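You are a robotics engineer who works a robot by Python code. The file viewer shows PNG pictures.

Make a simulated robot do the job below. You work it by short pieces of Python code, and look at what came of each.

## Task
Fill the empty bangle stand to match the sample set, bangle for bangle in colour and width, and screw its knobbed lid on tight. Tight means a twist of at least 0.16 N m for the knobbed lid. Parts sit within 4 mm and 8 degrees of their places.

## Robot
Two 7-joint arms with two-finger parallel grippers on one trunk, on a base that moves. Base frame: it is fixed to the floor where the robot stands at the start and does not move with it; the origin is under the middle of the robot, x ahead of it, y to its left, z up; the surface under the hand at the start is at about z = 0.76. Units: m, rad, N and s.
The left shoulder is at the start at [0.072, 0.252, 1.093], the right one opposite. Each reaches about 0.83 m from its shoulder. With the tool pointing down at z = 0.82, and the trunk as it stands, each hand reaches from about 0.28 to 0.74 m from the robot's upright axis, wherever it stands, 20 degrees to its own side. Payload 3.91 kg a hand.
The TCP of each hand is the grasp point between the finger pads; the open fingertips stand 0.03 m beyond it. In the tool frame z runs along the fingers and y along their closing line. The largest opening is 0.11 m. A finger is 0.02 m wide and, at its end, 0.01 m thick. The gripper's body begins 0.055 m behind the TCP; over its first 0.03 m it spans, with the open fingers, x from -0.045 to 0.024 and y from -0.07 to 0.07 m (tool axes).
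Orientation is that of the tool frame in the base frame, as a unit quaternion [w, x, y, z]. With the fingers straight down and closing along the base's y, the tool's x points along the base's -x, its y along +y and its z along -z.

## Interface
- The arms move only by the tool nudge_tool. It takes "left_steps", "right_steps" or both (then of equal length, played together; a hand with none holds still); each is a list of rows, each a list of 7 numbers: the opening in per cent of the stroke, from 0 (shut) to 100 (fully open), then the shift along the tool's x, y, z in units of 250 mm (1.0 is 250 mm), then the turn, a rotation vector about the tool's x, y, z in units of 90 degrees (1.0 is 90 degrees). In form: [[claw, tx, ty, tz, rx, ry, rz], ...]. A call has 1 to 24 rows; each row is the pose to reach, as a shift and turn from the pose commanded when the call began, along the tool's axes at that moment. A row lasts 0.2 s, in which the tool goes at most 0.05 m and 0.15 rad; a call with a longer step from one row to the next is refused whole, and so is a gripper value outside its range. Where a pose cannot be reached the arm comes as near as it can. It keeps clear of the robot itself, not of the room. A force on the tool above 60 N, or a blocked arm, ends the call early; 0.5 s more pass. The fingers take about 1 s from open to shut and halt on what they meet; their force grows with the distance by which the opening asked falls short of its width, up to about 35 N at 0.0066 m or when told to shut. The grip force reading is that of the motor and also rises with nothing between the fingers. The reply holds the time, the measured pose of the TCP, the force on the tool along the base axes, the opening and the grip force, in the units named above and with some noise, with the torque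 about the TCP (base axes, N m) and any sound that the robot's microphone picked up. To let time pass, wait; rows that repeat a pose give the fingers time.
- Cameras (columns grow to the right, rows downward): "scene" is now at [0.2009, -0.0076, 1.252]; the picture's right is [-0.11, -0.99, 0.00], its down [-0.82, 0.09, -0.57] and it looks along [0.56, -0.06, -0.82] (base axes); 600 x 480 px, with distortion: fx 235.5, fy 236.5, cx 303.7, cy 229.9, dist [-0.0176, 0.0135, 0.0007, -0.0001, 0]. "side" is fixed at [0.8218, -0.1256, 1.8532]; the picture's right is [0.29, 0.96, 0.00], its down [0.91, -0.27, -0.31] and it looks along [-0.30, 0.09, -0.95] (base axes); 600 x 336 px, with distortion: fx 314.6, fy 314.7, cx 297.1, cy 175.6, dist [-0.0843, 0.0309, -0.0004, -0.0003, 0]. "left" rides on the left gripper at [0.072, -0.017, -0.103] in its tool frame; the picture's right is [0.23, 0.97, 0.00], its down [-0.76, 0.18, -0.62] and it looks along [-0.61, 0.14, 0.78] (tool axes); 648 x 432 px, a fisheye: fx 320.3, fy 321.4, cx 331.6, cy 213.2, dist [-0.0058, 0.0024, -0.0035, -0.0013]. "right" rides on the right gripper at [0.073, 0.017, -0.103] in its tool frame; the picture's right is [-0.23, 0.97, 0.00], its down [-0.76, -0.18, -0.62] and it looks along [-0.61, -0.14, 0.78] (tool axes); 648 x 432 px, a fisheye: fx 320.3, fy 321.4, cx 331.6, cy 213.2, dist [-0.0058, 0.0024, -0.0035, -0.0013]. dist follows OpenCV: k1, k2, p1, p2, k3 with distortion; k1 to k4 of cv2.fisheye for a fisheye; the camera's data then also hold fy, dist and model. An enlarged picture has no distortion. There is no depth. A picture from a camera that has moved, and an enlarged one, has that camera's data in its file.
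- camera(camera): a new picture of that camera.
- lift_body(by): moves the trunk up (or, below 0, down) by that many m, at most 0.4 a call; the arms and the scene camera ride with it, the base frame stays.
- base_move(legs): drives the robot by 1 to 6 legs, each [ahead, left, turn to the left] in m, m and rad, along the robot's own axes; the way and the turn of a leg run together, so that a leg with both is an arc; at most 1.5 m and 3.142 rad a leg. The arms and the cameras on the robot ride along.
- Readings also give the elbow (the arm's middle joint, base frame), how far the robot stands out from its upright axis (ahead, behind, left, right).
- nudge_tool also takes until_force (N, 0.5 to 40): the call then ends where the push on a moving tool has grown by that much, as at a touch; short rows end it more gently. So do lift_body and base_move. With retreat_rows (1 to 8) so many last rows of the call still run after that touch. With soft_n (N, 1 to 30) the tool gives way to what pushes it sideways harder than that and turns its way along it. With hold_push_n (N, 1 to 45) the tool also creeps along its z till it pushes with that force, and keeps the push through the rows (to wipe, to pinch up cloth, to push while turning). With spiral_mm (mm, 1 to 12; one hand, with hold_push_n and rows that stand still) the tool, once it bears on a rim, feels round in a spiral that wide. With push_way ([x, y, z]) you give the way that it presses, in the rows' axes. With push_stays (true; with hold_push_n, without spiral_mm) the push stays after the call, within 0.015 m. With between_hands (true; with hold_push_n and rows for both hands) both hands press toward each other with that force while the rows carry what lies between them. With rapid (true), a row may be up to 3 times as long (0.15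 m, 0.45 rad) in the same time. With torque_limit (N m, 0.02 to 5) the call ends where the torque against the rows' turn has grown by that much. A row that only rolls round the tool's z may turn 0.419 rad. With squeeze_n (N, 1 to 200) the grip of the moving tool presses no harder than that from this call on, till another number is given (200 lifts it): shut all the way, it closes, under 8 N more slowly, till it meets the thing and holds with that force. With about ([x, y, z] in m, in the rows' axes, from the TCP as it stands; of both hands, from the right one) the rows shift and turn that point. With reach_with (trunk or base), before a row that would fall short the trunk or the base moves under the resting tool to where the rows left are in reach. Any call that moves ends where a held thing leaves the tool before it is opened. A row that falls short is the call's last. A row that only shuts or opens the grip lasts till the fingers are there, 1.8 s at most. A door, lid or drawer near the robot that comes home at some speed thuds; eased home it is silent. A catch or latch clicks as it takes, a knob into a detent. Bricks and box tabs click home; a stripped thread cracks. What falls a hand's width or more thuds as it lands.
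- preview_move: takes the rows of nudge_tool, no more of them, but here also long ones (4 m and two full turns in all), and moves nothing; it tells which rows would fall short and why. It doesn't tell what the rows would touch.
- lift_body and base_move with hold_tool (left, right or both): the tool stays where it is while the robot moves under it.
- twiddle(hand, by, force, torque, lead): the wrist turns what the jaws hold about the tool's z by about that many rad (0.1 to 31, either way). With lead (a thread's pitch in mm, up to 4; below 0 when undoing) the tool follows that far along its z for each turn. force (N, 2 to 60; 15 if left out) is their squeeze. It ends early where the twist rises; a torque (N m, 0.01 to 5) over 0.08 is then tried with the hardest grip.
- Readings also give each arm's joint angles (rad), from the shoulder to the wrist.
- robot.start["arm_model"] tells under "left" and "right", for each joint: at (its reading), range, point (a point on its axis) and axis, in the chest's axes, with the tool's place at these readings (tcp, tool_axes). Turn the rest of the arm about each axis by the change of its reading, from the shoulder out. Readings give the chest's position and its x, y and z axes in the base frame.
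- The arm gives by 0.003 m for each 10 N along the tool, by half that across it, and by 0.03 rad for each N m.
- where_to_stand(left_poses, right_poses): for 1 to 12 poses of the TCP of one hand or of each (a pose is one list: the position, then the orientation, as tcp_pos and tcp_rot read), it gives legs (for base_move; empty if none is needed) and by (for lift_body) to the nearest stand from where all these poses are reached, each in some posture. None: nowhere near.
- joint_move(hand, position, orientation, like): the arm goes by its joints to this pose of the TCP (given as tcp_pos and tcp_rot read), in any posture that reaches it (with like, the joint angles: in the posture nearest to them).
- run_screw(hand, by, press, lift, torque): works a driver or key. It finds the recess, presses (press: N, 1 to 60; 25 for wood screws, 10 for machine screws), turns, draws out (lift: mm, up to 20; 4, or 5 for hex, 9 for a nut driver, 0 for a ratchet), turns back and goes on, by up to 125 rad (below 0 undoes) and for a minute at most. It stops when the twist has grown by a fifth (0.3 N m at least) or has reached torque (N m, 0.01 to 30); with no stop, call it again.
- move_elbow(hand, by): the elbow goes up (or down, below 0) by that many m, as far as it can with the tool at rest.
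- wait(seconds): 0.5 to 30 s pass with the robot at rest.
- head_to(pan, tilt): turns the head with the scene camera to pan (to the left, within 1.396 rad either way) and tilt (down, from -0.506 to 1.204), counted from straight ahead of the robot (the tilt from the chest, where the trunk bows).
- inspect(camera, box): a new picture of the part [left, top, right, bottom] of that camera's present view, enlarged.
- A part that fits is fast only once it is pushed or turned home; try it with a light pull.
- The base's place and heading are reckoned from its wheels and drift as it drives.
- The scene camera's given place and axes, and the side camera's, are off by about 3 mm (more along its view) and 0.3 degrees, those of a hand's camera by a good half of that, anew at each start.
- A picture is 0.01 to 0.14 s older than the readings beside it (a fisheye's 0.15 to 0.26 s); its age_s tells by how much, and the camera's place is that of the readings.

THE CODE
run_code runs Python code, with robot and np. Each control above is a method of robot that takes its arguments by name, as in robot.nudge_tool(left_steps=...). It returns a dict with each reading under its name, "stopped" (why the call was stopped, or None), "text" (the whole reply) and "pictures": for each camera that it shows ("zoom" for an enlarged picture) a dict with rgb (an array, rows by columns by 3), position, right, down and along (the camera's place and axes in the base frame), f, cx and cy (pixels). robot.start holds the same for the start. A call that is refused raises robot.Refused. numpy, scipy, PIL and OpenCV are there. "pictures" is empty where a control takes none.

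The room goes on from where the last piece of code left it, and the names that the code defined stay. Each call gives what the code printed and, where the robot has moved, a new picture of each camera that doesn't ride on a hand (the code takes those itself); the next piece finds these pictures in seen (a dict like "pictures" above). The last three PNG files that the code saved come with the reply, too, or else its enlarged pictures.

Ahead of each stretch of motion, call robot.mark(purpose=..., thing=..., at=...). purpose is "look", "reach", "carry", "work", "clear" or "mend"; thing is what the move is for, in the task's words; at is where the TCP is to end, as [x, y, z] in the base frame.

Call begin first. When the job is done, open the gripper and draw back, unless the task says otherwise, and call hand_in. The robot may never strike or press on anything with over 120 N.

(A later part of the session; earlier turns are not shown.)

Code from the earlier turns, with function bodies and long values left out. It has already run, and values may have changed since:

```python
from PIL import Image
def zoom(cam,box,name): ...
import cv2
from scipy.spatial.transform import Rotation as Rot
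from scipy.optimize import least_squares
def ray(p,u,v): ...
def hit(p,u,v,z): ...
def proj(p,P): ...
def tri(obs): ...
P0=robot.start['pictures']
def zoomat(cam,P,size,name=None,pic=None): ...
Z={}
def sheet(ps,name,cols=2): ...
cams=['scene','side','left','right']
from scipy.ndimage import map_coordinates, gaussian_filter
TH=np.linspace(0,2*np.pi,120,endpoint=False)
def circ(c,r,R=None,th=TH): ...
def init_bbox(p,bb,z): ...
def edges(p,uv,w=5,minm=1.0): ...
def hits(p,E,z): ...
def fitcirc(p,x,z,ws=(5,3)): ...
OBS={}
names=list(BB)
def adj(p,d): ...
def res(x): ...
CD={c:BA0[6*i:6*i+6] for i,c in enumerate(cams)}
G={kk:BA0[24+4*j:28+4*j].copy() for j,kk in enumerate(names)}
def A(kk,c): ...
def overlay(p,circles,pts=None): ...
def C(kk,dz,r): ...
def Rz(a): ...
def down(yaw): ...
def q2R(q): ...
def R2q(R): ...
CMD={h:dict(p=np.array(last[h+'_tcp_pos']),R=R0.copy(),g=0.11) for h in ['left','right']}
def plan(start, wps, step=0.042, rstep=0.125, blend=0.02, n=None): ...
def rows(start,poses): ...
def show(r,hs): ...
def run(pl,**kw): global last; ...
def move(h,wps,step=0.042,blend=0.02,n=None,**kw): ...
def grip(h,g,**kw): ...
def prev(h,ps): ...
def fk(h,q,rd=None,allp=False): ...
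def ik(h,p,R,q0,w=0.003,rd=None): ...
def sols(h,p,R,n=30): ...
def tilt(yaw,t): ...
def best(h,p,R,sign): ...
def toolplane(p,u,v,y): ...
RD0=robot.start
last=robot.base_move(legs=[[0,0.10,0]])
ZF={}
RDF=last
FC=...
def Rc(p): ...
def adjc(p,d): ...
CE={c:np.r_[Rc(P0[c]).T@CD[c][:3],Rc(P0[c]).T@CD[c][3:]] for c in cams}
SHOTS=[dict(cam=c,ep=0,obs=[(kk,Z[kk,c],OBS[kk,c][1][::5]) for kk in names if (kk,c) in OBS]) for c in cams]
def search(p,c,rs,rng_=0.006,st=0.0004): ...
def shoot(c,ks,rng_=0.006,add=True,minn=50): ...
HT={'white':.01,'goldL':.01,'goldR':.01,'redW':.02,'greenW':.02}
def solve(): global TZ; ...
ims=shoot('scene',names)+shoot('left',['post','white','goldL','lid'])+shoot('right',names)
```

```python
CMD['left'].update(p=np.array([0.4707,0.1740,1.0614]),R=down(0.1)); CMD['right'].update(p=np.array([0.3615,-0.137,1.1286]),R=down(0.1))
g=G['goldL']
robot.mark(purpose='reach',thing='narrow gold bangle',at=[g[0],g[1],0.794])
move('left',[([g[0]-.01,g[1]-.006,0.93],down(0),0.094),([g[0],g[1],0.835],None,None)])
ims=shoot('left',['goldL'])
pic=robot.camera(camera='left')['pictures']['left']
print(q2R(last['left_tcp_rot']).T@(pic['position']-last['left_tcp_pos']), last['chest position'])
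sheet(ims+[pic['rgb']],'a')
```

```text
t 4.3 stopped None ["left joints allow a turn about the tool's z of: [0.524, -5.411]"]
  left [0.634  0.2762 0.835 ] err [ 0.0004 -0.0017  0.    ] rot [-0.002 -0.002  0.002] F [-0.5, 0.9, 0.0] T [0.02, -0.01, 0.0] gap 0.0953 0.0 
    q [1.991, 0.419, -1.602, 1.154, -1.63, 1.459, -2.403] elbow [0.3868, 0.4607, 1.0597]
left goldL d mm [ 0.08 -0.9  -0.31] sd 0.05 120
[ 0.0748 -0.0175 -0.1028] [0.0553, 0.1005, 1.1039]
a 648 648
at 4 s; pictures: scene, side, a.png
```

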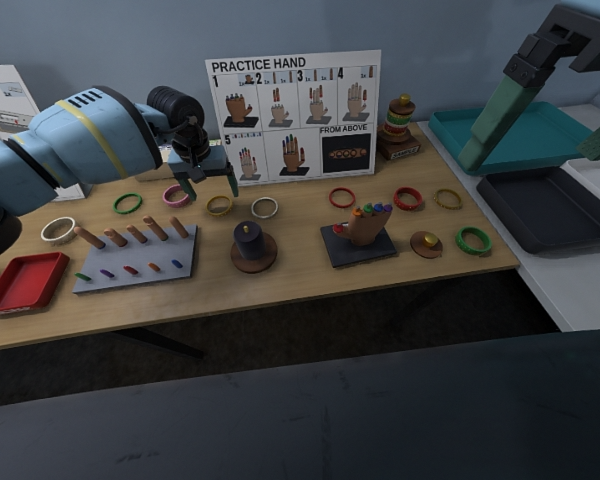

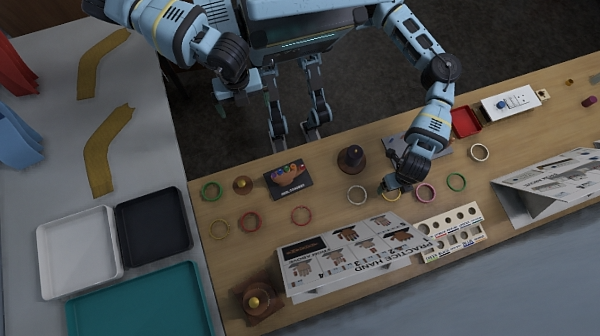

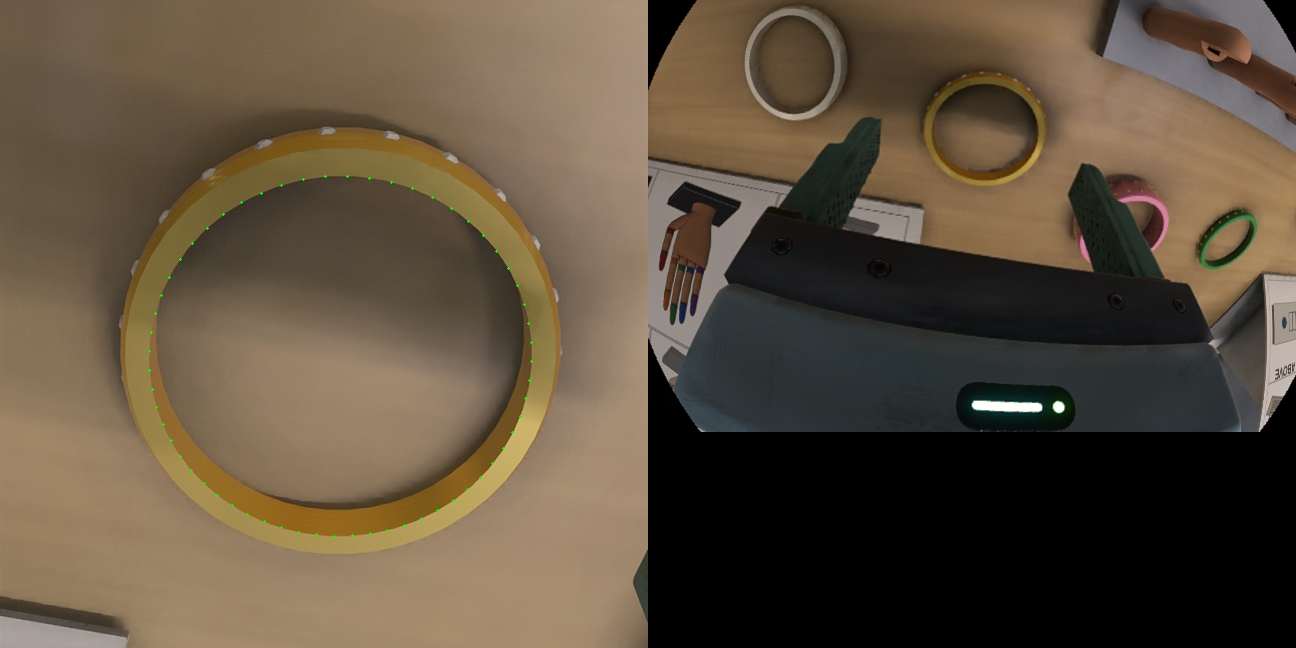

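```python
ims=shoot('left',['white'])
SHOTS[-2]['obs']+=SHOTS.pop()['obs']
CT={'left':np.array([.0742,-.0175,-.1031]),'right':np.array([.0736,.0178,-.1032])}
def solve():
    global TZ
    n0=24+4+4*len(names)+2
    def res(x):
        out=[]
        for i,c in enumerate(cams):
            d=x[6*i:6*i+6]; s=1 if i<2 else .6
            out+=[d[:3]/(np.array([.003,.003,.005])*s),d[3:]/(0.0052*s)]
        e=x[24:28]; out.append(e/[.003,.003,.0007,.004]); Re=Rot.from_rotvec([0,0,e[3]]).as_matrix()
        Y={kk:x[28+4*j:32+4*j] for j,kk in enumerate(names)}; tz=x[n0-1]; py=x[n0-2]
        out.append([(Y[kk][2]-hh-tz)/0.0005 for kk,hh in HT.items()]+[(py-.056)/.0007])
        out.append([(Y[kk][3]-.031)/0.0002 for kk in HT])
        for (h,s),v in FC.items():
            p=adjc(ZF[h,s],x[6*cams.index(h):][:6]); Rl=q2R(RDF[h+'_tcp_rot'])
            for u,xx in zip(v,[.01,-.01]):
                X=ZF[h,s]['position']+Rl@(np.array([xx,s*py,.03])-CT[h])
                out.append(np.cross(X-p['position'],ray(p,*u))/0.0005)
        for i,sh in enumerate(SHOTS):
            nz=x[n0+6*i:][:6]; out+=[nz[:3]/0.0007,nz[3:]/0.0015]
            d=x[6*cams.index(sh['cam']):][:6]+nz
            for kk,z,E in sh['obs']:
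                y=Y[kk]; c=y[:3] if sh['ep'] else Re@y[:3]+e[:3]
                Q=hits(adjc(z,d),E,c[2]); out.append((np.linalg.norm(Q[:,:2]-c[:2],axis=1)-y[3])/0.0003)
        return np.concatenate(out)
    x0=np.concatenate([CE[c] for c in cams]+[np.zeros(4)]+[G[kk] for kk in names]+[[.056,.761],np.zeros(6*len(SHOTS))])
    r=least_squares(res,x0,x_scale=0.001,max_nfev=10); sg=np.sqrt(np.diag(np.linalg.inv(r.jac.T@r.jac)))
    for i,c in enumerate(cams): CE[c]=r.x[6*i:6*i+6]; print(c,CE[c])
    print('epoch',r.x[24:28]); TZ=r.x[n0-1]; print('table',TZ,sg[n0-1],'pad',r.x[n0-2],'rms',np.std(r.fun))
    for j,kk in enumerate(names): G[kk]=r.x[28+4*j:32+4*j].copy(); print(kk,G[kk],sg[28+4*j:32+4*j])
    print('last shot noise',r.x[-6:])
solve()
Image.fromarray(ims[0][::3,::3]).save('a.png')
```

```text
left white d mm [ 0.32 -0.   -0.26] sd 0.02 120
scene [-0.0036  0.0006  0.0031 -0.0037 -0.0025  0.0079]
side [ 0.0004 -0.0003 -0.0019  0.0002 -0.0034  0.0012]
left [-0.0002  0.0028  0.0013  0.0008 -0.0009 -0.0024]
right [-0.     -0.0001  0.0007  0.     -0.0018  0.0036]
epoch [-0.     -0.0028 -0.0002  0.0003]
table 0.7606294864712243 0.0013539416880324364 pad 0.05630375243817504 rms 0.296841006974887
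white [0.613  0.1584 0.7706 0.0309] [0.0008 0.0005 0.0013 0.0001]
redW [ 0.5974 -0.2256  0.7811  0.0309] [0.001  0.0007 0.0013 0.0001]
goldR [ 0.59   -0.3401  0.7699  0.0309] [0.001  0.0008 0.0014 0.0001]
greenW [ 0.4516 -0.3334  0.7808  0.0309] [0.001  0.0008 0.0014 0.0001]
goldL [0.6368 0.2808 0.7707 0.0309] [0.0009 0.0006 0.0013 0.0001]
lid [ 0.4582 -0.2231  0.7668  0.0369] [0.0009 0.0007 0.0014 0.0001]
post [0.4833 0.185  0.8534 0.0259] [0.0007 0.0005 0.0013 0.    ]
last shot noise [ 0.0012  0.0005 -0.0001 -0.0004  0.0005  0.0005]
at 4 s; pictures: a.png
```

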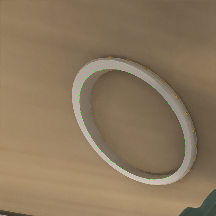

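```python
RCT={h:q2R(RD0[h+'_tcp_rot']).T@Rc(P0[h]) for h in CT}
def toolpic(h,z):
    # picture with its camera expressed in the tool frame (calibrated)
    q=dict(z); q['position']=CT[h].copy(); q['right'],q['down'],q['along']=RCT[h].T
    return adjc(q,CE[h])
def fit3(p,E,r,c0,n=(0,0,1),free=False):
    d=np.outer((E[:,0]-p['cx'])/p['f'],p['right'])+np.outer((E[:,1]-p['cy'])/p['f'],p['down'])+p['along']
    def f(x):
        nn=np.array([x[3],x[4],1]) if free else np.array(n,float)
        Q=p['position']+d*(((x[:3]-p['position'])@nn)/(d@nn))[:,None]
        return np.linalg.norm(Q-x[:3],axis=1)-r
    return least_squares(f,np.r_[c0,0,0] if free else np.array(c0,float),x_scale=0.001).x
kk,z,E=SHOTS[-1]['obs'][0]
c=fit3(toolpic('left',z),E,.0309,[0,0,.06]); print(kk,c, CMD['left']['p']+CMD['left']['R']@c)
tgt=CMD['left']['p']+CMD['left']['R']@c; tgt[2]=max(tgt[2]-0.010+0.032,0.7922); print(tgt)
robot.mark(purpose='reach',thing='narrow gold bangle',at=list(map(float,tgt)))
move('left',[(tgt,None,None)],step=0.016)
if abs(last['left_ft_force'][2])<4:
    grip('left',0,squeeze_n=14)
Image.fromarray(robot.camera(camera='left')['pictures']['left']['rgb']).save('a.png')
```

```text
goldL [-0.0037  0.0033  0.0644] [0.6373 0.2812 0.7706]
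[0.6373 0.2812 0.7926]
t 5.5 stopped None ["left joints allow a turn about the tool's z of: [0.524, -5.411]"]
  left [0.6369 0.28   0.7932] err [-0.0004 -0.0012  0.0006] rot [-0.002 -0.002  0.002] F [-0.4, -0.4, 0.3] T [0.03, 0.01, 0.01] gap 0.0953 0.1 
    q [1.927, 0.394, -1.62, 1.084, -1.658, 1.395, -2.44] elbow [0.3875, 0.4515, 1.0358]
t 7.1 stopped None ['left_mean force: [0.01, 0.01, -0.06]', 'right_mean force: [0.16, -0.01, 0.25]', "left joints allow a turn about the tool's z of: [0.524, -5.411]"]
  left [0.6368 0.28   0.7932] err [-0.0005 -0.0012  0.0006] rot [-0.002 -0.002  0.002] F [-0.6, -0.1, -0.4] T [0.0, 0.0, -0.02] gap 0.0712 12.2 
    q [1.927, 0.394, -1.62, 1.086, -1.658, 1.395, -2.44] elbow [0.3875, 0.4515, 1.0358]
at 7 s; pictures: scene, side, a.png
```

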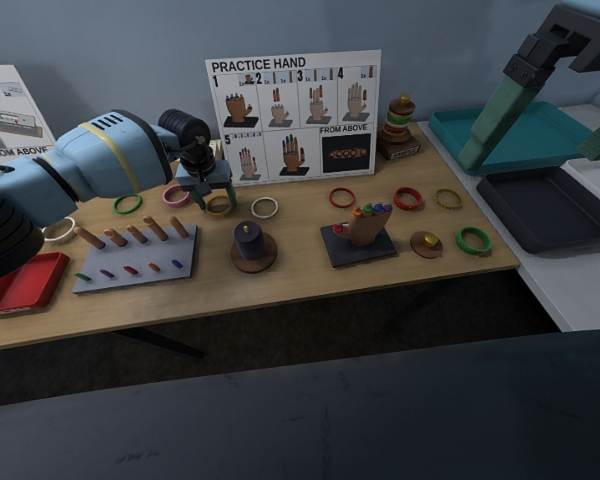

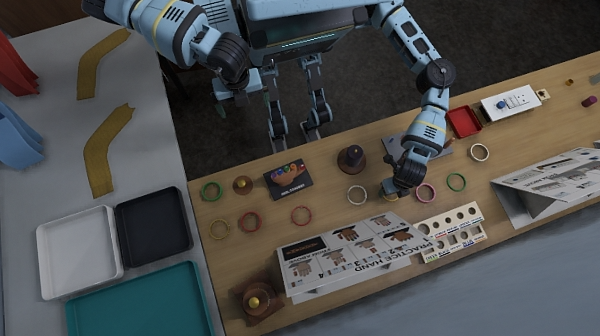

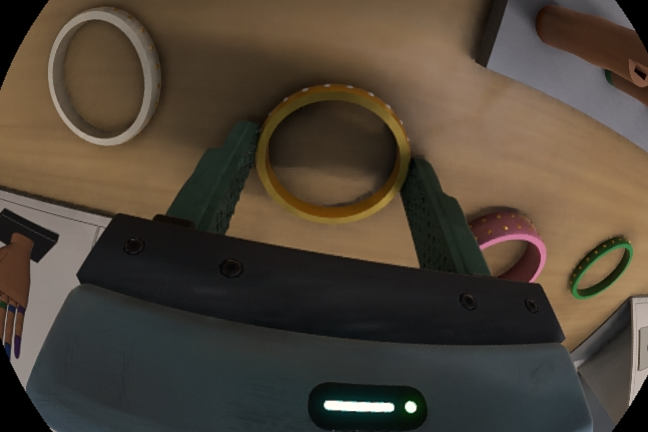

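```python
def zoomtool(h,c,size,pic):
    pts=proj(toolpic(h,pic),np.array(c)+np.array([[size,0,0],[-size,0,0],[0,size,0],[0,-size,0]]))
    box=[max(0,int(pts[:,0].min())),max(0,int(pts[:,1].min())),min(648,int(pts[:,0].max()+1)),min(432,int(pts[:,1].max()+1))]
    return robot.inspect(camera=h,box=box)['pictures']['zoom']
def findtool(h,z,c,r,rs,rng_=0.005,free=False):
    p=toolpic(h,z); c0=search(p,c,rs,rng_)
    x,E,s,n=fitcirc(p,[c0[0],c0[1],r],c[2],ws=(7,3))
    X=fit3(p,E,r,[x[0],x[1],c[2]],free=free); print('   fit',X,'sd',round(s*1000,2),n)
    return X,E
def intool(h,P): return CMD[h]['R'].T@(np.array(P)-CMD[h]['p'])
def hover(h,ztop):
    pic=robot.camera(camera=h)['pictures'][h]; z=zoomtool(h,[0.004,0,0.025],0.05,pic); p=toolpic(h,z)
    b,E=findtool(h,z,[0,0,ztop],.0309,[.0309,.0348]); bf=fit3(p,E,.0309,b,free=True); print('   free',bf)
    po,E2=findtool(h,z,intool(h,G['post'][:3]),.0259,[.0259])
    print('bangle',b,'post',po,'post base',CMD[h]['p']+CMD[h]['R']@po,'diff tool',po-b)
    zs=zoomat('scene',[*G['post'][:2],0.85],0.08)
    sheet([overlay(p,[(b,.0309),(po,.0259),(po-[0,0,.014],.003)]),zs['rgb']],'a')
    return b,po
S=G['post'][:2].copy(); p=CMD['left']['p']
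robot.mark(purpose='carry',thing='narrow gold bangle',at=[S[0],S[1],0.818])
move('left',[([p[0]-.005,p[1]-.003,0.87],None,None),([(p[0]+S[0])/2+.01,(p[1]+S[1])/2,0.925],None,None),([*S,0.91],None,None)],step=0.036,blend=0.015)
b,po=hover('left',0.0226)
```

```text
t 8.8 stopped stopped in row 5 (left hand): the held thing left the tool; the commanded pose is now the measured one ["left joints allow a turn about the tool's z of: [0.698, -5.236]"]
  left [0.6029 0.2568 0.8963] err [ 0.1196  0.0718 -0.0137] rot [-0.    -0.006  0.   ] F [-0.4, -0.1, 0.0] T [0.01, 0.05, 0.0] gap 0.0523 0.0 
    q [2.089, 0.466, -1.583, 1.346, -1.578, 1.552, -2.262] elbow [0.3831, 0.474, 1.0944]
   fit [-0.0016  0.0025  0.0239] sd 0.22 60
   free [-0.0016  0.0026  0.0239 -0.002  -0.0008]
Traceback (most recent call last):
  File "code20", line 15, in hover
    po,E2=findtool(h,z,intool(h,G['post'][:3]),.0259,[.0259])
          ~~~~~~~~^^^^^^^^^^^^^^^^^^^^^^^^^^^^^^^^^^^^^^^^^^^
  File "code20", line 8, in findtool
    x,E,s,n=fitcirc(p,[c0[0],c0[1],r],c[2],ws=(7,3))
            ~~~~~~~^^^^^^^^^^^^^^^^^^^^^^^^^^^^^^^^^
  File "code7", line 32, in fitcirc
    Q=hits(p,E,z)[:,:2]
      ~~~~^^^^^^^
  File "code7", line 26, in hits
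    d=np.outer((E[:,0]-p['cx'])/p['f'],p['right'])+np.outer((E[:,1]-p['cy'])/p['f'],p['down'])+p['along']
                ~^^^^^
IndexError: too many indices for array: array is 1-dimensional, but 2 were indexed
at 10 s; pictures: scene, side, 115_zoom.png
```

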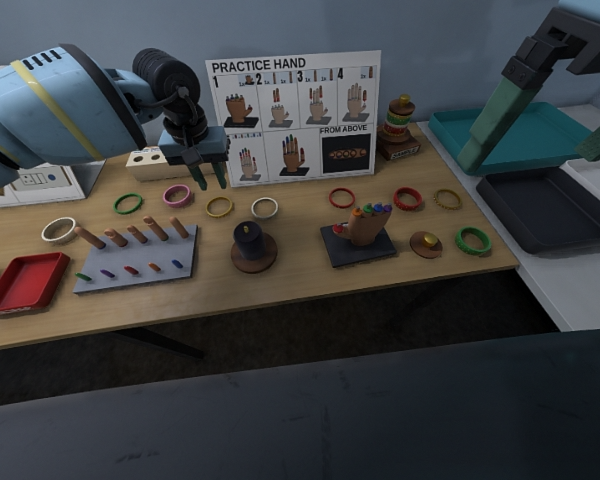

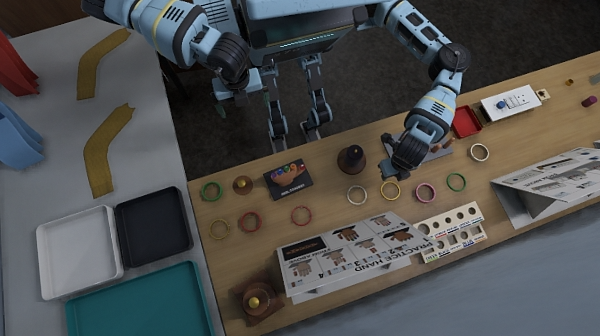

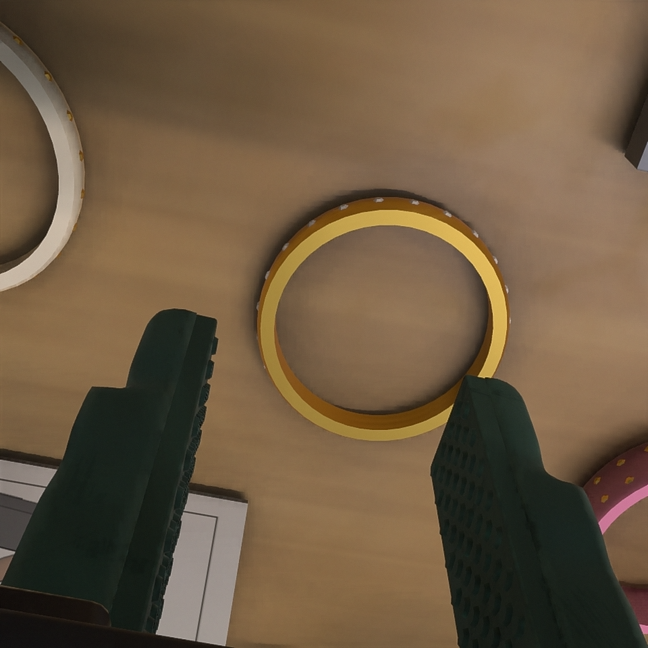

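```python
CMD['left']['R']=q2R(last['left_tcp_rot'])
old=np.array(Image.open('a.png'))
pic=robot.camera(camera='left')['pictures']['left']
# undistort the picture taken while gripping
K=np.array([[pic['f'],0,pic['cx']],[0,pic['fy'],pic['cy']],[0,0,1]]); Kn=np.array([[1000,0,400],[0,1000,520],[0,0,1.]])
m1,m2=cv2.fisheye.initUndistortRectifyMap(K,np.array(pic['dist']),np.eye(3),Kn,(800,700),cv2.CV_32FC1)
und=dict(rgb=cv2.remap(old,m1,m2,cv2.INTER_CUBIC),f=1000.,cx=400.,cy=520.)
b,E=findtool('left',und,[0,0,.0226],.0309,[.0309,.0348])
im=overlay(toolpic('left',und),[(b,.0309),(b+[0,0,.005],.036)])
for s in [-1,1]:
    for xx in [-.01,.01]:
        u=proj(toolpic('left',und),[xx,s*(.0356+.0013),.03])[0]; cv2.circle(im,(int(u[0]),int(u[1])),3,(255,0,0),-1)
ims=shoot('scene',['goldL'],add=False)+shoot('side',['goldL'],add=False)+shoot('left',['goldL'],add=False)
zf=zoomat('scene',CMD['left']['p'],0.05); zr=zoomat('right',CMD['left']['p'],0.05)
o=[]
for zz,c in [(zf,'scene'),(zr,'right')]:
    p=adjc(zz,CE[c]); i2=overlay(p,[])
    for s in [-1,1]:
        for xx in [-.01,.01]:
            u=proj(p,CMD['left']['p']+CMD['left']['R']@[xx,s*.025,.03])[0]; cv2.circle(i2,(int(u[0]),int(u[1])),2,(255,0,0),-1)
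    o.append(i2)
sheet([im]+o+[ims[0]],'b')
```

```text
fit [ 0.0003 -0.0005  0.0226] sd 0.12 120
scene goldL d mm [-4.16 -1.32  0.  ] sd 0.04 120
side goldL d mm [-4.4  -2.72 -0.02] sd 0.04 120
left goldL d mm [-4.11 -1.69 -0.17] sd 0.08 93
b 800 700
at 11 s; pictures: b.png
```

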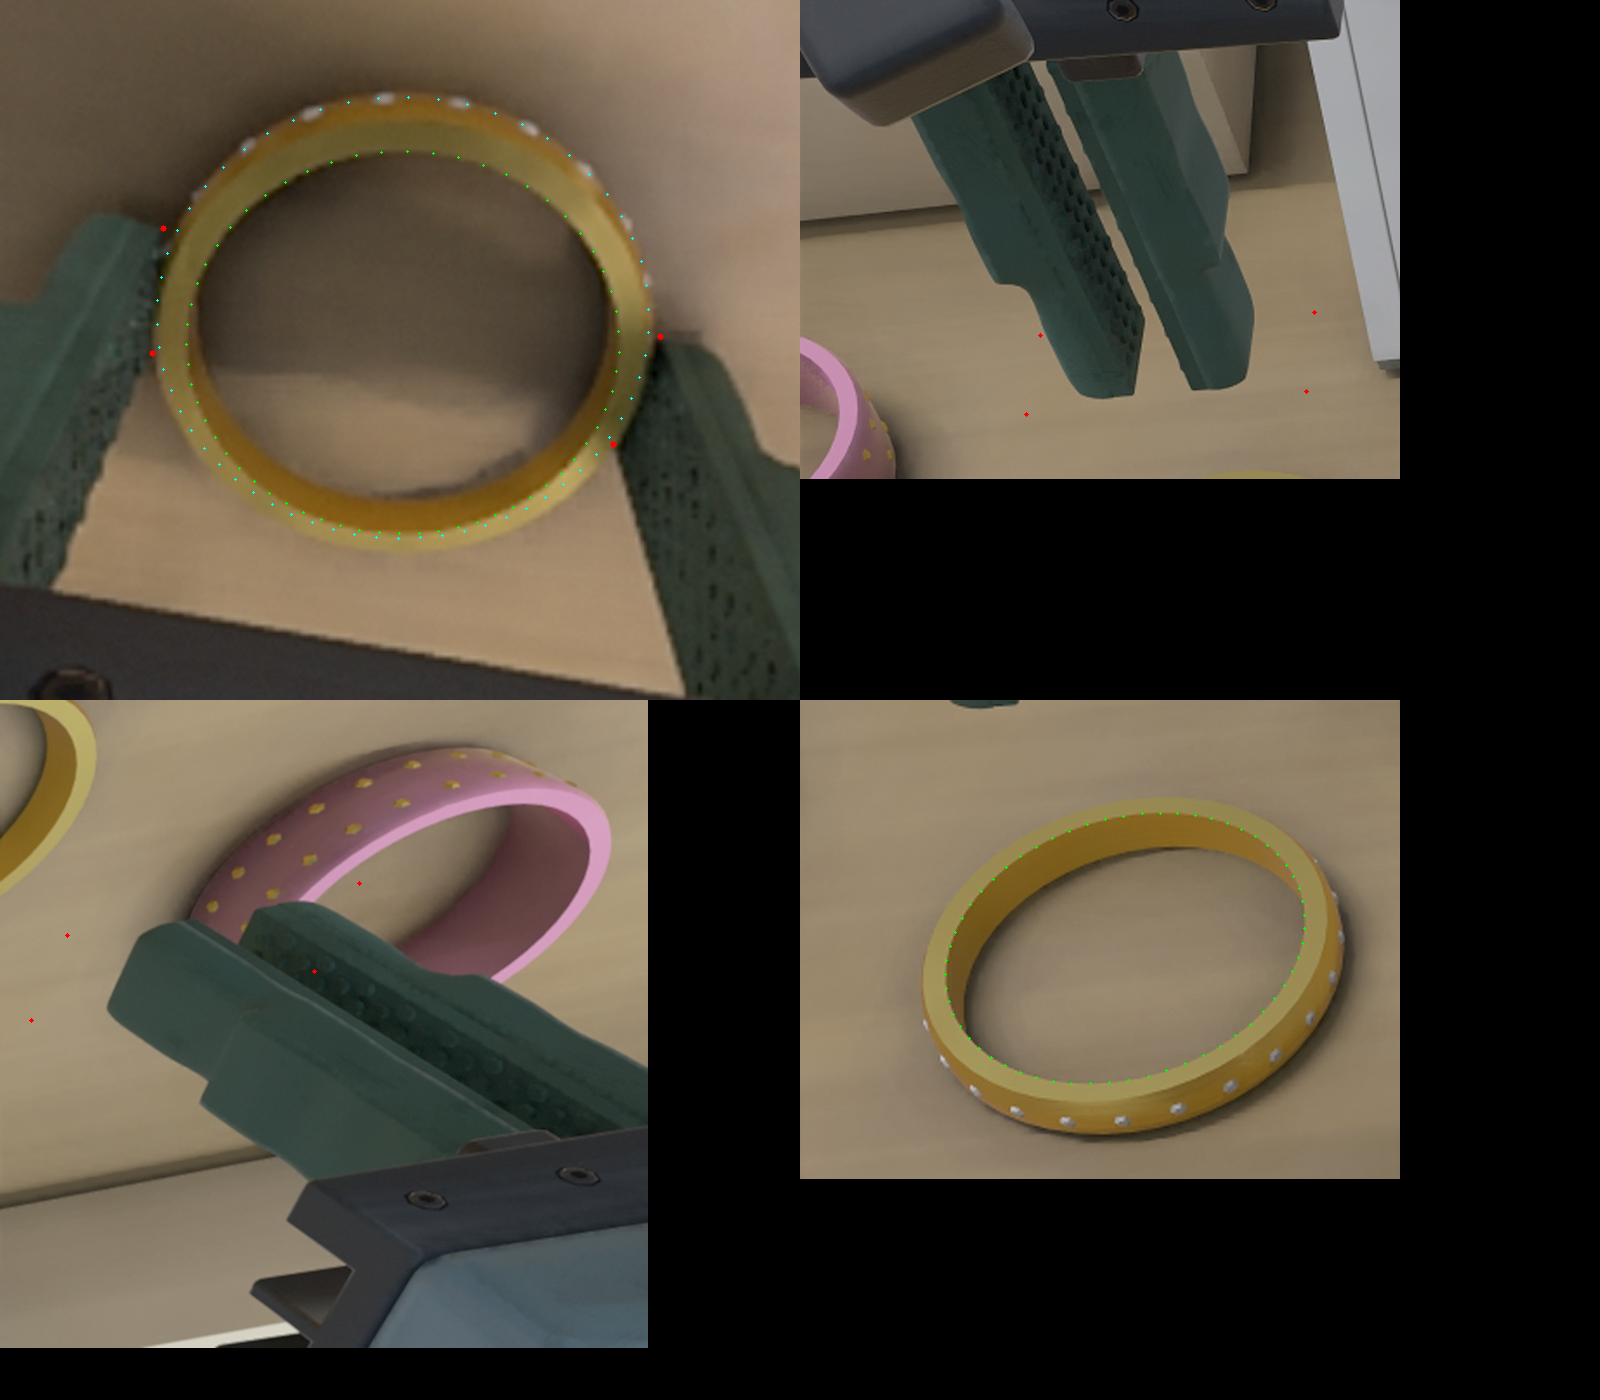

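```python
G0={k:v.copy() for k,v in G.items()}
gx=np.array([0.6373-.0042-.0003,0.2812-.0016])
robot.mark(purpose='mend',thing='narrow gold bangle',at=[gx[0],gx[1],0.7905])
CMD['left']['g']=0.09
move('left',[([gx[0]-.003,gx[1]-.002,0.85],down(0),None),([*gx,0.803],None,None)],step=0.022,blend=0.012)
pic=robot.camera(camera='left')['pictures']['left']; z=zoomtool('left',[0.004,0,0.03],0.05,pic)
b,E=findtool('left',z,[0,0,.033],.0309,[.0309,.0348])
Image.fromarray(overlay(toolpic('left',z),[(b,.0309)])).save('a.png')
```

```text
t 12.9 stopped None ["left joints allow a turn about the tool's z of: [0.524, -5.411]"]
  left [0.6325 0.2821 0.8026] err [-0.0003  0.0025 -0.0004] rot [-0.    -0.002 -0.002] F [0.4, -0.4, -0.2] T [0.02, 0.0, -0.03] gap 0.0905 0.2 
    q [1.944, 0.41, -1.623, 1.119, -1.649, 1.408, -2.426] elbow [0.3844, 0.4564, 1.0457]
   fit [ 0.0018 -0.0009  0.0339] sd 0.03 120
at 13 s; pictures: scene, side, a.png
```

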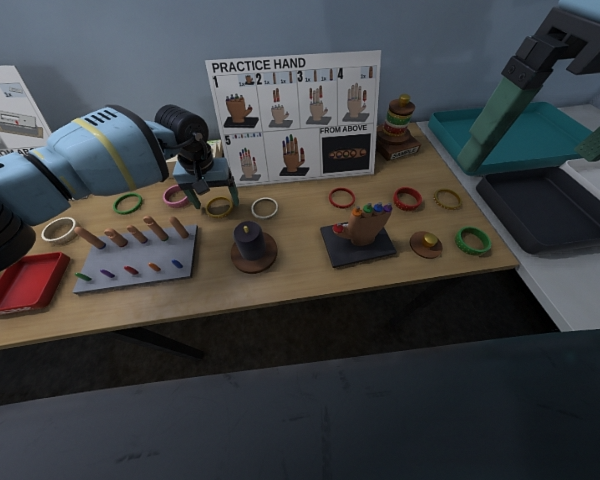

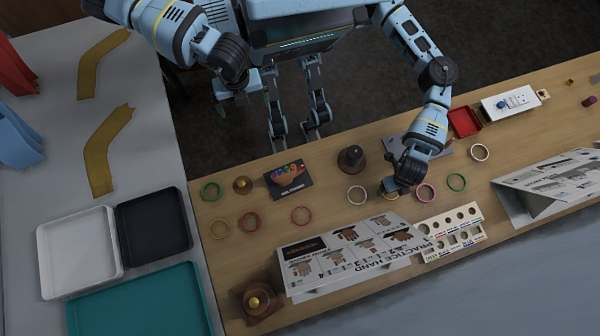

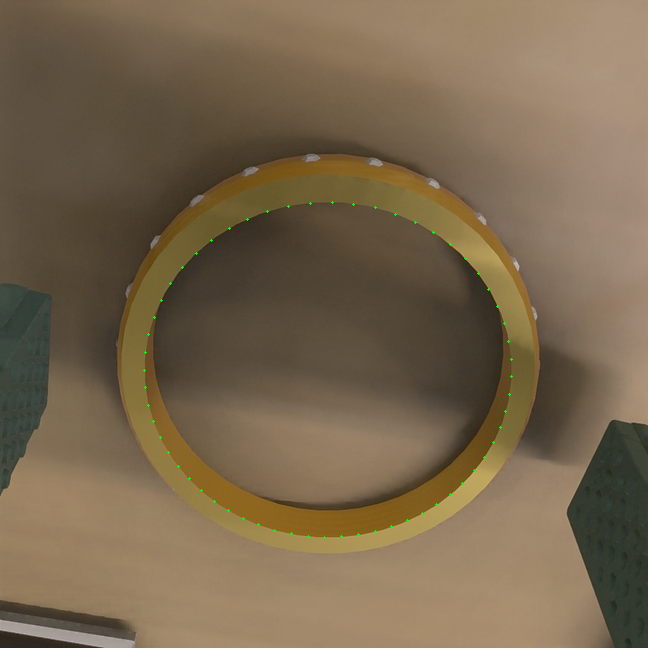

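```python
def line(h,tgt,ds):
    # xy is put right in the first two rows, z goes down by the listed steps
    c=CMD[h]; out=[]; zc=c['p'][2]
    for i,d in enumerate(ds):
        zc-=d; a=min(1,(i+1)/2); out.append(dict(c,p=np.r_[c['p'][:2]*(1-a)+a*np.array(tgt[:2]),zc]))
    return out
tgt=CMD['left']['p']+CMD['left']['R']@b
run({'left':line('left',tgt,[.004,.004,.002]+[.001]*9)},until_force=2.5)
pic=robot.camera(camera='left')['pictures']['left']; z=zoomtool('left',[0.004,0,0.03],0.05,pic)
b,E=findtool('left',z,[0,0,.02],.0309,[.0309,.0348])
Image.fromarray(overlay(toolpic('left',z),[(b,.0309)])).save('a.png')
```

```text
t 15.2 stopped stopped in row 9 (left hand): the force on the tool changed by as much as was asked; the commanded pose now lies on the row's line, as far along as the tool got ["left joints allow a turn about the tool's z of: [0.524, -5.411]"]
  left [0.6301 0.2788 0.7905] err [-0.0009  0.0001  0.0065] rot [-0.    -0.002 -0.002] F [-0.3, 0.2, -0.8] T [0.01, 0.0, -0.02] gap 0.0905 0.1 
    q [1.923, 0.407, -1.628, 1.117, -1.66, 1.389, -2.421] elbow [0.3846, 0.4567, 1.0377]
   fit [-0.0013  0.0008  0.0199] sd 0.03 120
at 15 s; pictures: scene, side, a.png
```

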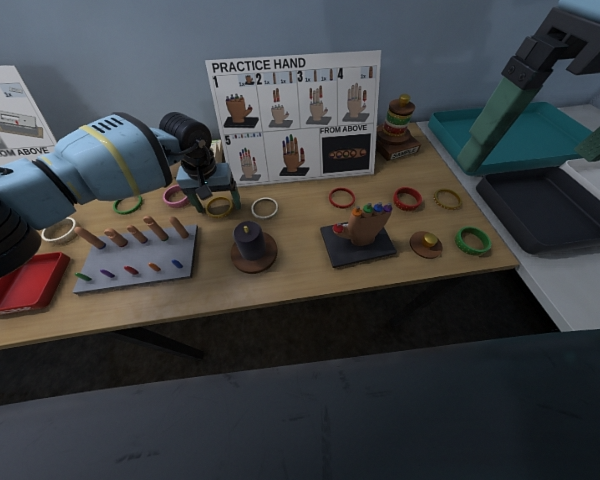

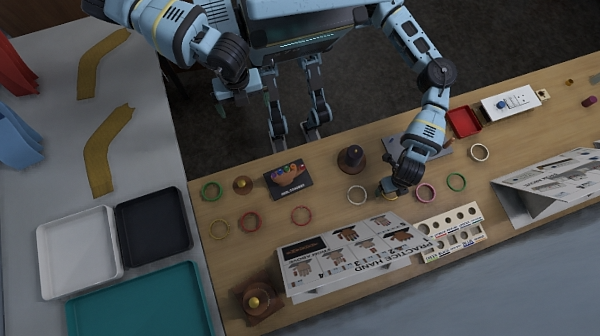

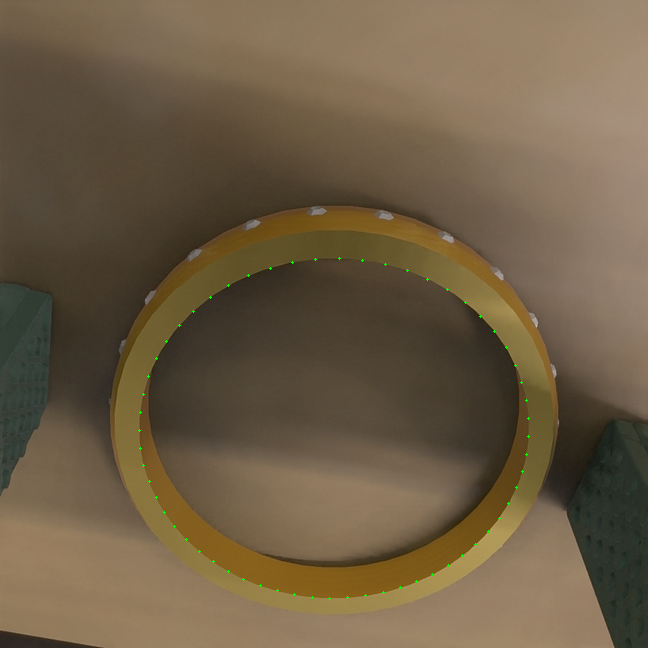

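```python
def inhand(h,ztop=.02,name='a'):
    pic=robot.camera(camera=h)['pictures'][h]; z=zoomtool(h,[0.002,0,0.025],0.05,pic)
    b,E=findtool(h,z,[0,0,ztop],.0309,[.0309,.0348]); print('   free',fit3(toolpic(h,z),E,.0309,b,free=True))
    Image.fromarray(overlay(toolpic(h,z),[(b,.0309)])).save(name+'.png'); return b
grip('left',0,squeeze_n=14)
b=inhand('left',.02,'a')
robot.mark(purpose='carry',thing='narrow gold bangle',at=[S[0],S[1],0.818])
move('left',[(CMD['left']['p']+[0,0,.025],None,None)],step=0.012)
b=inhand('left',.02,'b')
```

```text
t 16.5 stopped None ['left_mean force: [-0.13, -0.17, -0.08]', 'right_mean force: [0.0, -0.02, -0.21]', "left joints allow a turn about the tool's z of: [0.524, -5.411]"]
  left [0.6316 0.2793 0.7898] err [ 0.0015  0.0005 -0.0007] rot [-0.    -0.002 -0.002] F [0.2, -0.2, 0.4] T [0.0, 0.01, -0.04] gap 0.0713 12.9 
    q [1.923, 0.403, -1.628, 1.11, -1.66, 1.389, -2.424] elbow [0.3849, 0.453, 1.0366]
   fit [-0.0005 -0.0003  0.0199] sd 0.04 120
   free [-0.0005 -0.0003  0.02   -0.0018 -0.0009]
t 17.6 stopped None ["left joints allow a turn about the tool's z of: [0.524, -5.411]"]
  left [0.6306 0.28   0.8156] err [0.0005 0.0012 0.0001] rot [-0.    -0.002 -0.002] F [-0.6, 0.0, -0.8] T [0.0, -0.01, -0.01] gap 0.0713 13.2 
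    q [1.962, 0.419, -1.613, 1.145, -1.644, 1.431, -2.41] elbow [0.3879, 0.4597, 1.0522]
   fit [-0.0005 -0.0003  0.0199] sd 0.03 120
   free [-0.0005 -0.0003  0.0199 -0.0002 -0.0012]
at 18 s; pictures: scene, side, a.png, b.png
```

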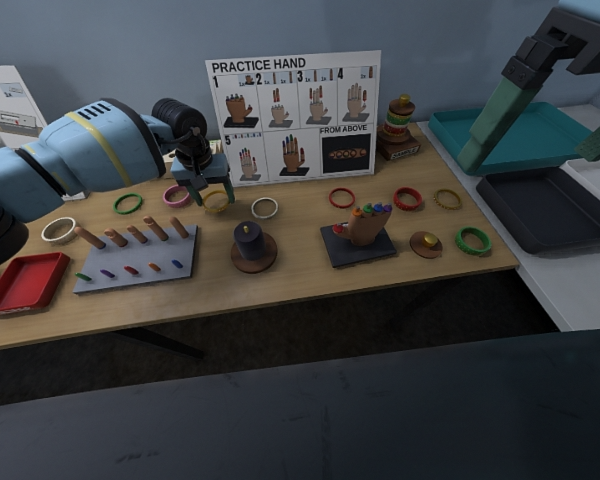

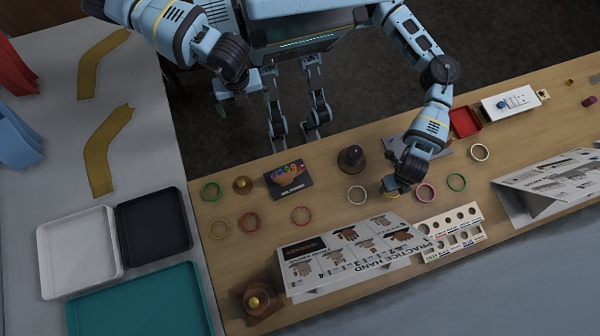

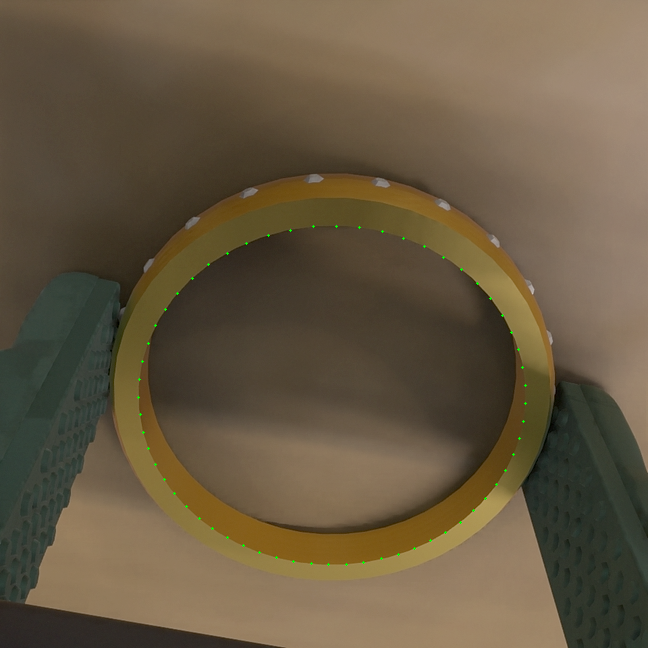

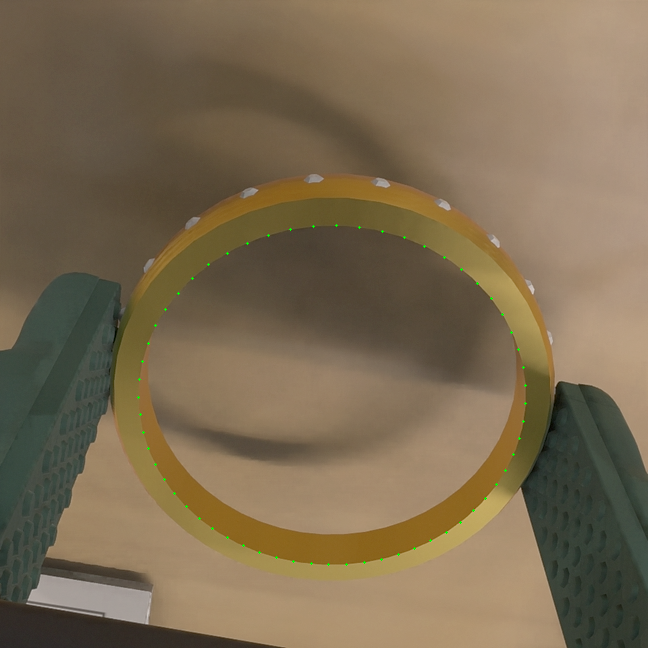

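```python
p=CMD['left']['p']
move('left',[([p[0]-.02,p[1]-.012,0.875],None,None),([(p[0]+S[0])/2+.005,(p[1]+S[1])/2,0.92],None,None),([*S,0.908],None,None)],step=0.03,blend=0.015)
if not last['stopped']: b,po=hover('left',0.02)
```

```text
t 19.9 stopped None ["left joints allow a turn about the tool's z of: [1.047, -4.712]"]
  left [0.4836 0.1862 0.9083] err [0.0003 0.0012 0.0003] rot [ 0.    -0.002  0.   ] F [-0.4, -0.4, -0.7] T [0.01, 0.01, 0.01] gap 0.0713 13.1 
    q [2.096, 0.475, -1.56, 1.806, -1.569, 1.581, -1.812] elbow [0.3821, 0.4779, 1.0951]
   fit [-0.0005 -0.0003  0.0199] sd 0.04 120
   free [-0.0005 -0.0003  0.0199  0.0006 -0.0011]
   fit [ 0.0052 -0.0049  0.056 ] sd 0.11 91
bangle [-0.0005 -0.0003  0.0199] post [ 0.0052 -0.0049  0.056 ] post base [0.4781 0.1801 0.852 ] diff tool [ 0.0057 -0.0047  0.0361]
a 648 648
at 20 s; pictures: scene, side, a.png
```

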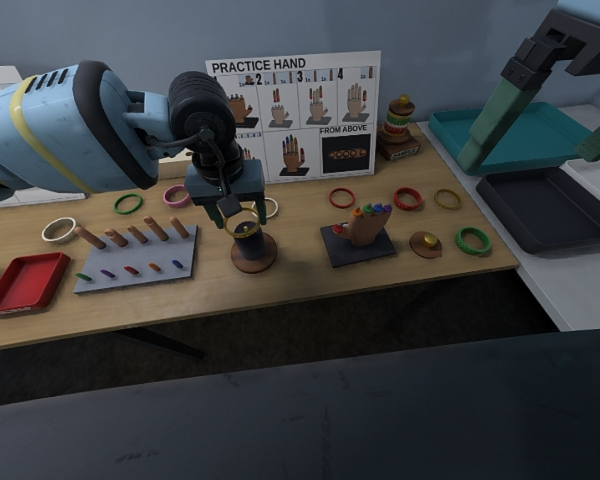

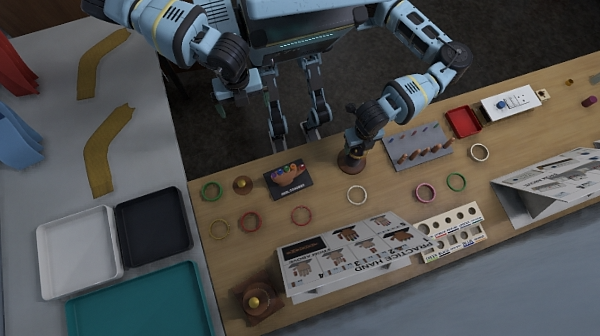

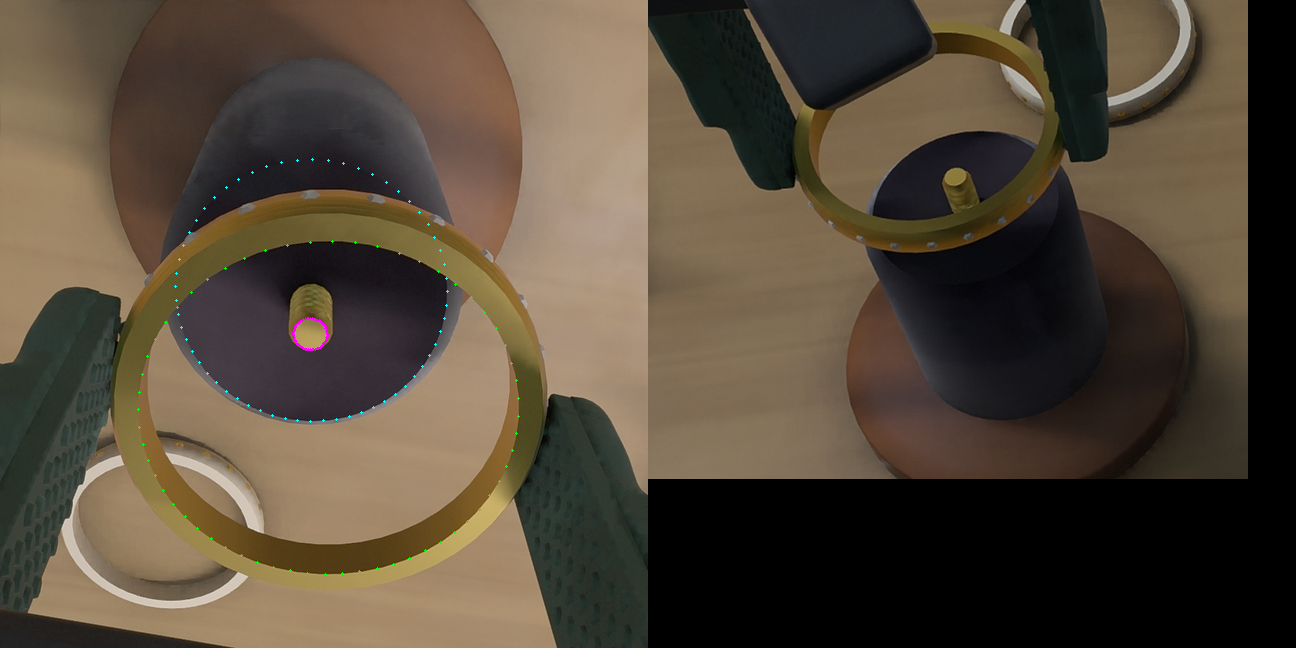

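```python
def findbase(c,P,r,rs,size=0.05,rng_=0.008,z=None):
    z=z or zoomat(c,P,size); p=adjc(z,CE[c]); c0=search(p,P,rs,rng_)
    x,E,s,n=fitcirc(p,[c0[0],c0[1],r],P[2],ws=(7,3)); X=fit3(p,E,r,[x[0],x[1],P[2]])
    print(c,'at z',round(P[2],4),x,'free z',X,'sd',round(s*1000,2),n,'cam',z['position']); return np.r_[x[:2],P[2]],X,overlay(p,[(X,r)])
a1,a2,i1=findbase('scene',CMD['left']['p']-[0,0,.02],.0309,[.0309,.0348])
b1,b2,i2=findbase('scene',G['post'][:3],.0259,[.0259])
c1,c2,i3=findbase('right',CMD['left']['p']-[0,0,.02],.0309,[.0309,.0348])
d1,d2,i4=findbase('right',G['post'][:3],.0259,[.0259])
_=findbase('scene',G['redW'][:3],.0309,[.0309,.0348]);_=findbase('right',G['redW'][:3],.0309,[.0309,.0348]);_=findbase('left',G['post'][:3],.0259,[.0259]);_=findbase('left',G['white'][:3],.0309,[.0309,.0348])
print(b1-a1,d1-c1)
sheet([i1,i2,i3,i4],'a')
```

```text
scene at z 0.888 [0.4868 0.1873 0.031 ] free z [0.4861 0.187  0.889 ] sd 0.1 101 cam [0.2008 0.0924 1.2543]
scene at z 0.8534 [0.4833 0.1842 0.0259] free z [0.4829 0.1841 0.854 ] sd 0.11 103 cam [0.2008 0.0924 1.2543]
right at z 0.888 [0.4892 0.1904 0.031 ] free z [0.4887 0.1896 0.8889] sd 0.1 79 cam [ 0.2879 -0.1194  1.2319]
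right at z 0.8534 [0.4825 0.184  0.0259] free z [0.4824 0.1837 0.8538] sd 0.1 94 cam [ 0.2879 -0.1194  1.2319]
scene at z 0.7811 [ 0.5976 -0.2267  0.0309] free z [ 0.5973 -0.2265  0.7814] sd 0.06 120 cam [0.2008 0.0924 1.2543]
right at z 0.7811 [ 0.5963 -0.2263  0.0309] free z [ 0.5968 -0.2265  0.7804] sd 0.07 120 cam [ 0.2879 -0.1194  1.2319]
left at z 0.8534 [0.4796 0.1815 0.0257] free z [0.48   0.1815 0.8524] sd 0.11 92 cam [0.4111 0.1687 1.0116]
left at z 0.7706 [0.6087 0.155  0.0307] free z [0.6099 0.1549 0.769 ] sd 0.05 100 cam [0.4111 0.1687 1.0116]
[-0.0035 -0.0031 -0.0346] [-0.0067 -0.0064 -0.0346]
a 648 648
at 20 s; pictures: a.png
```

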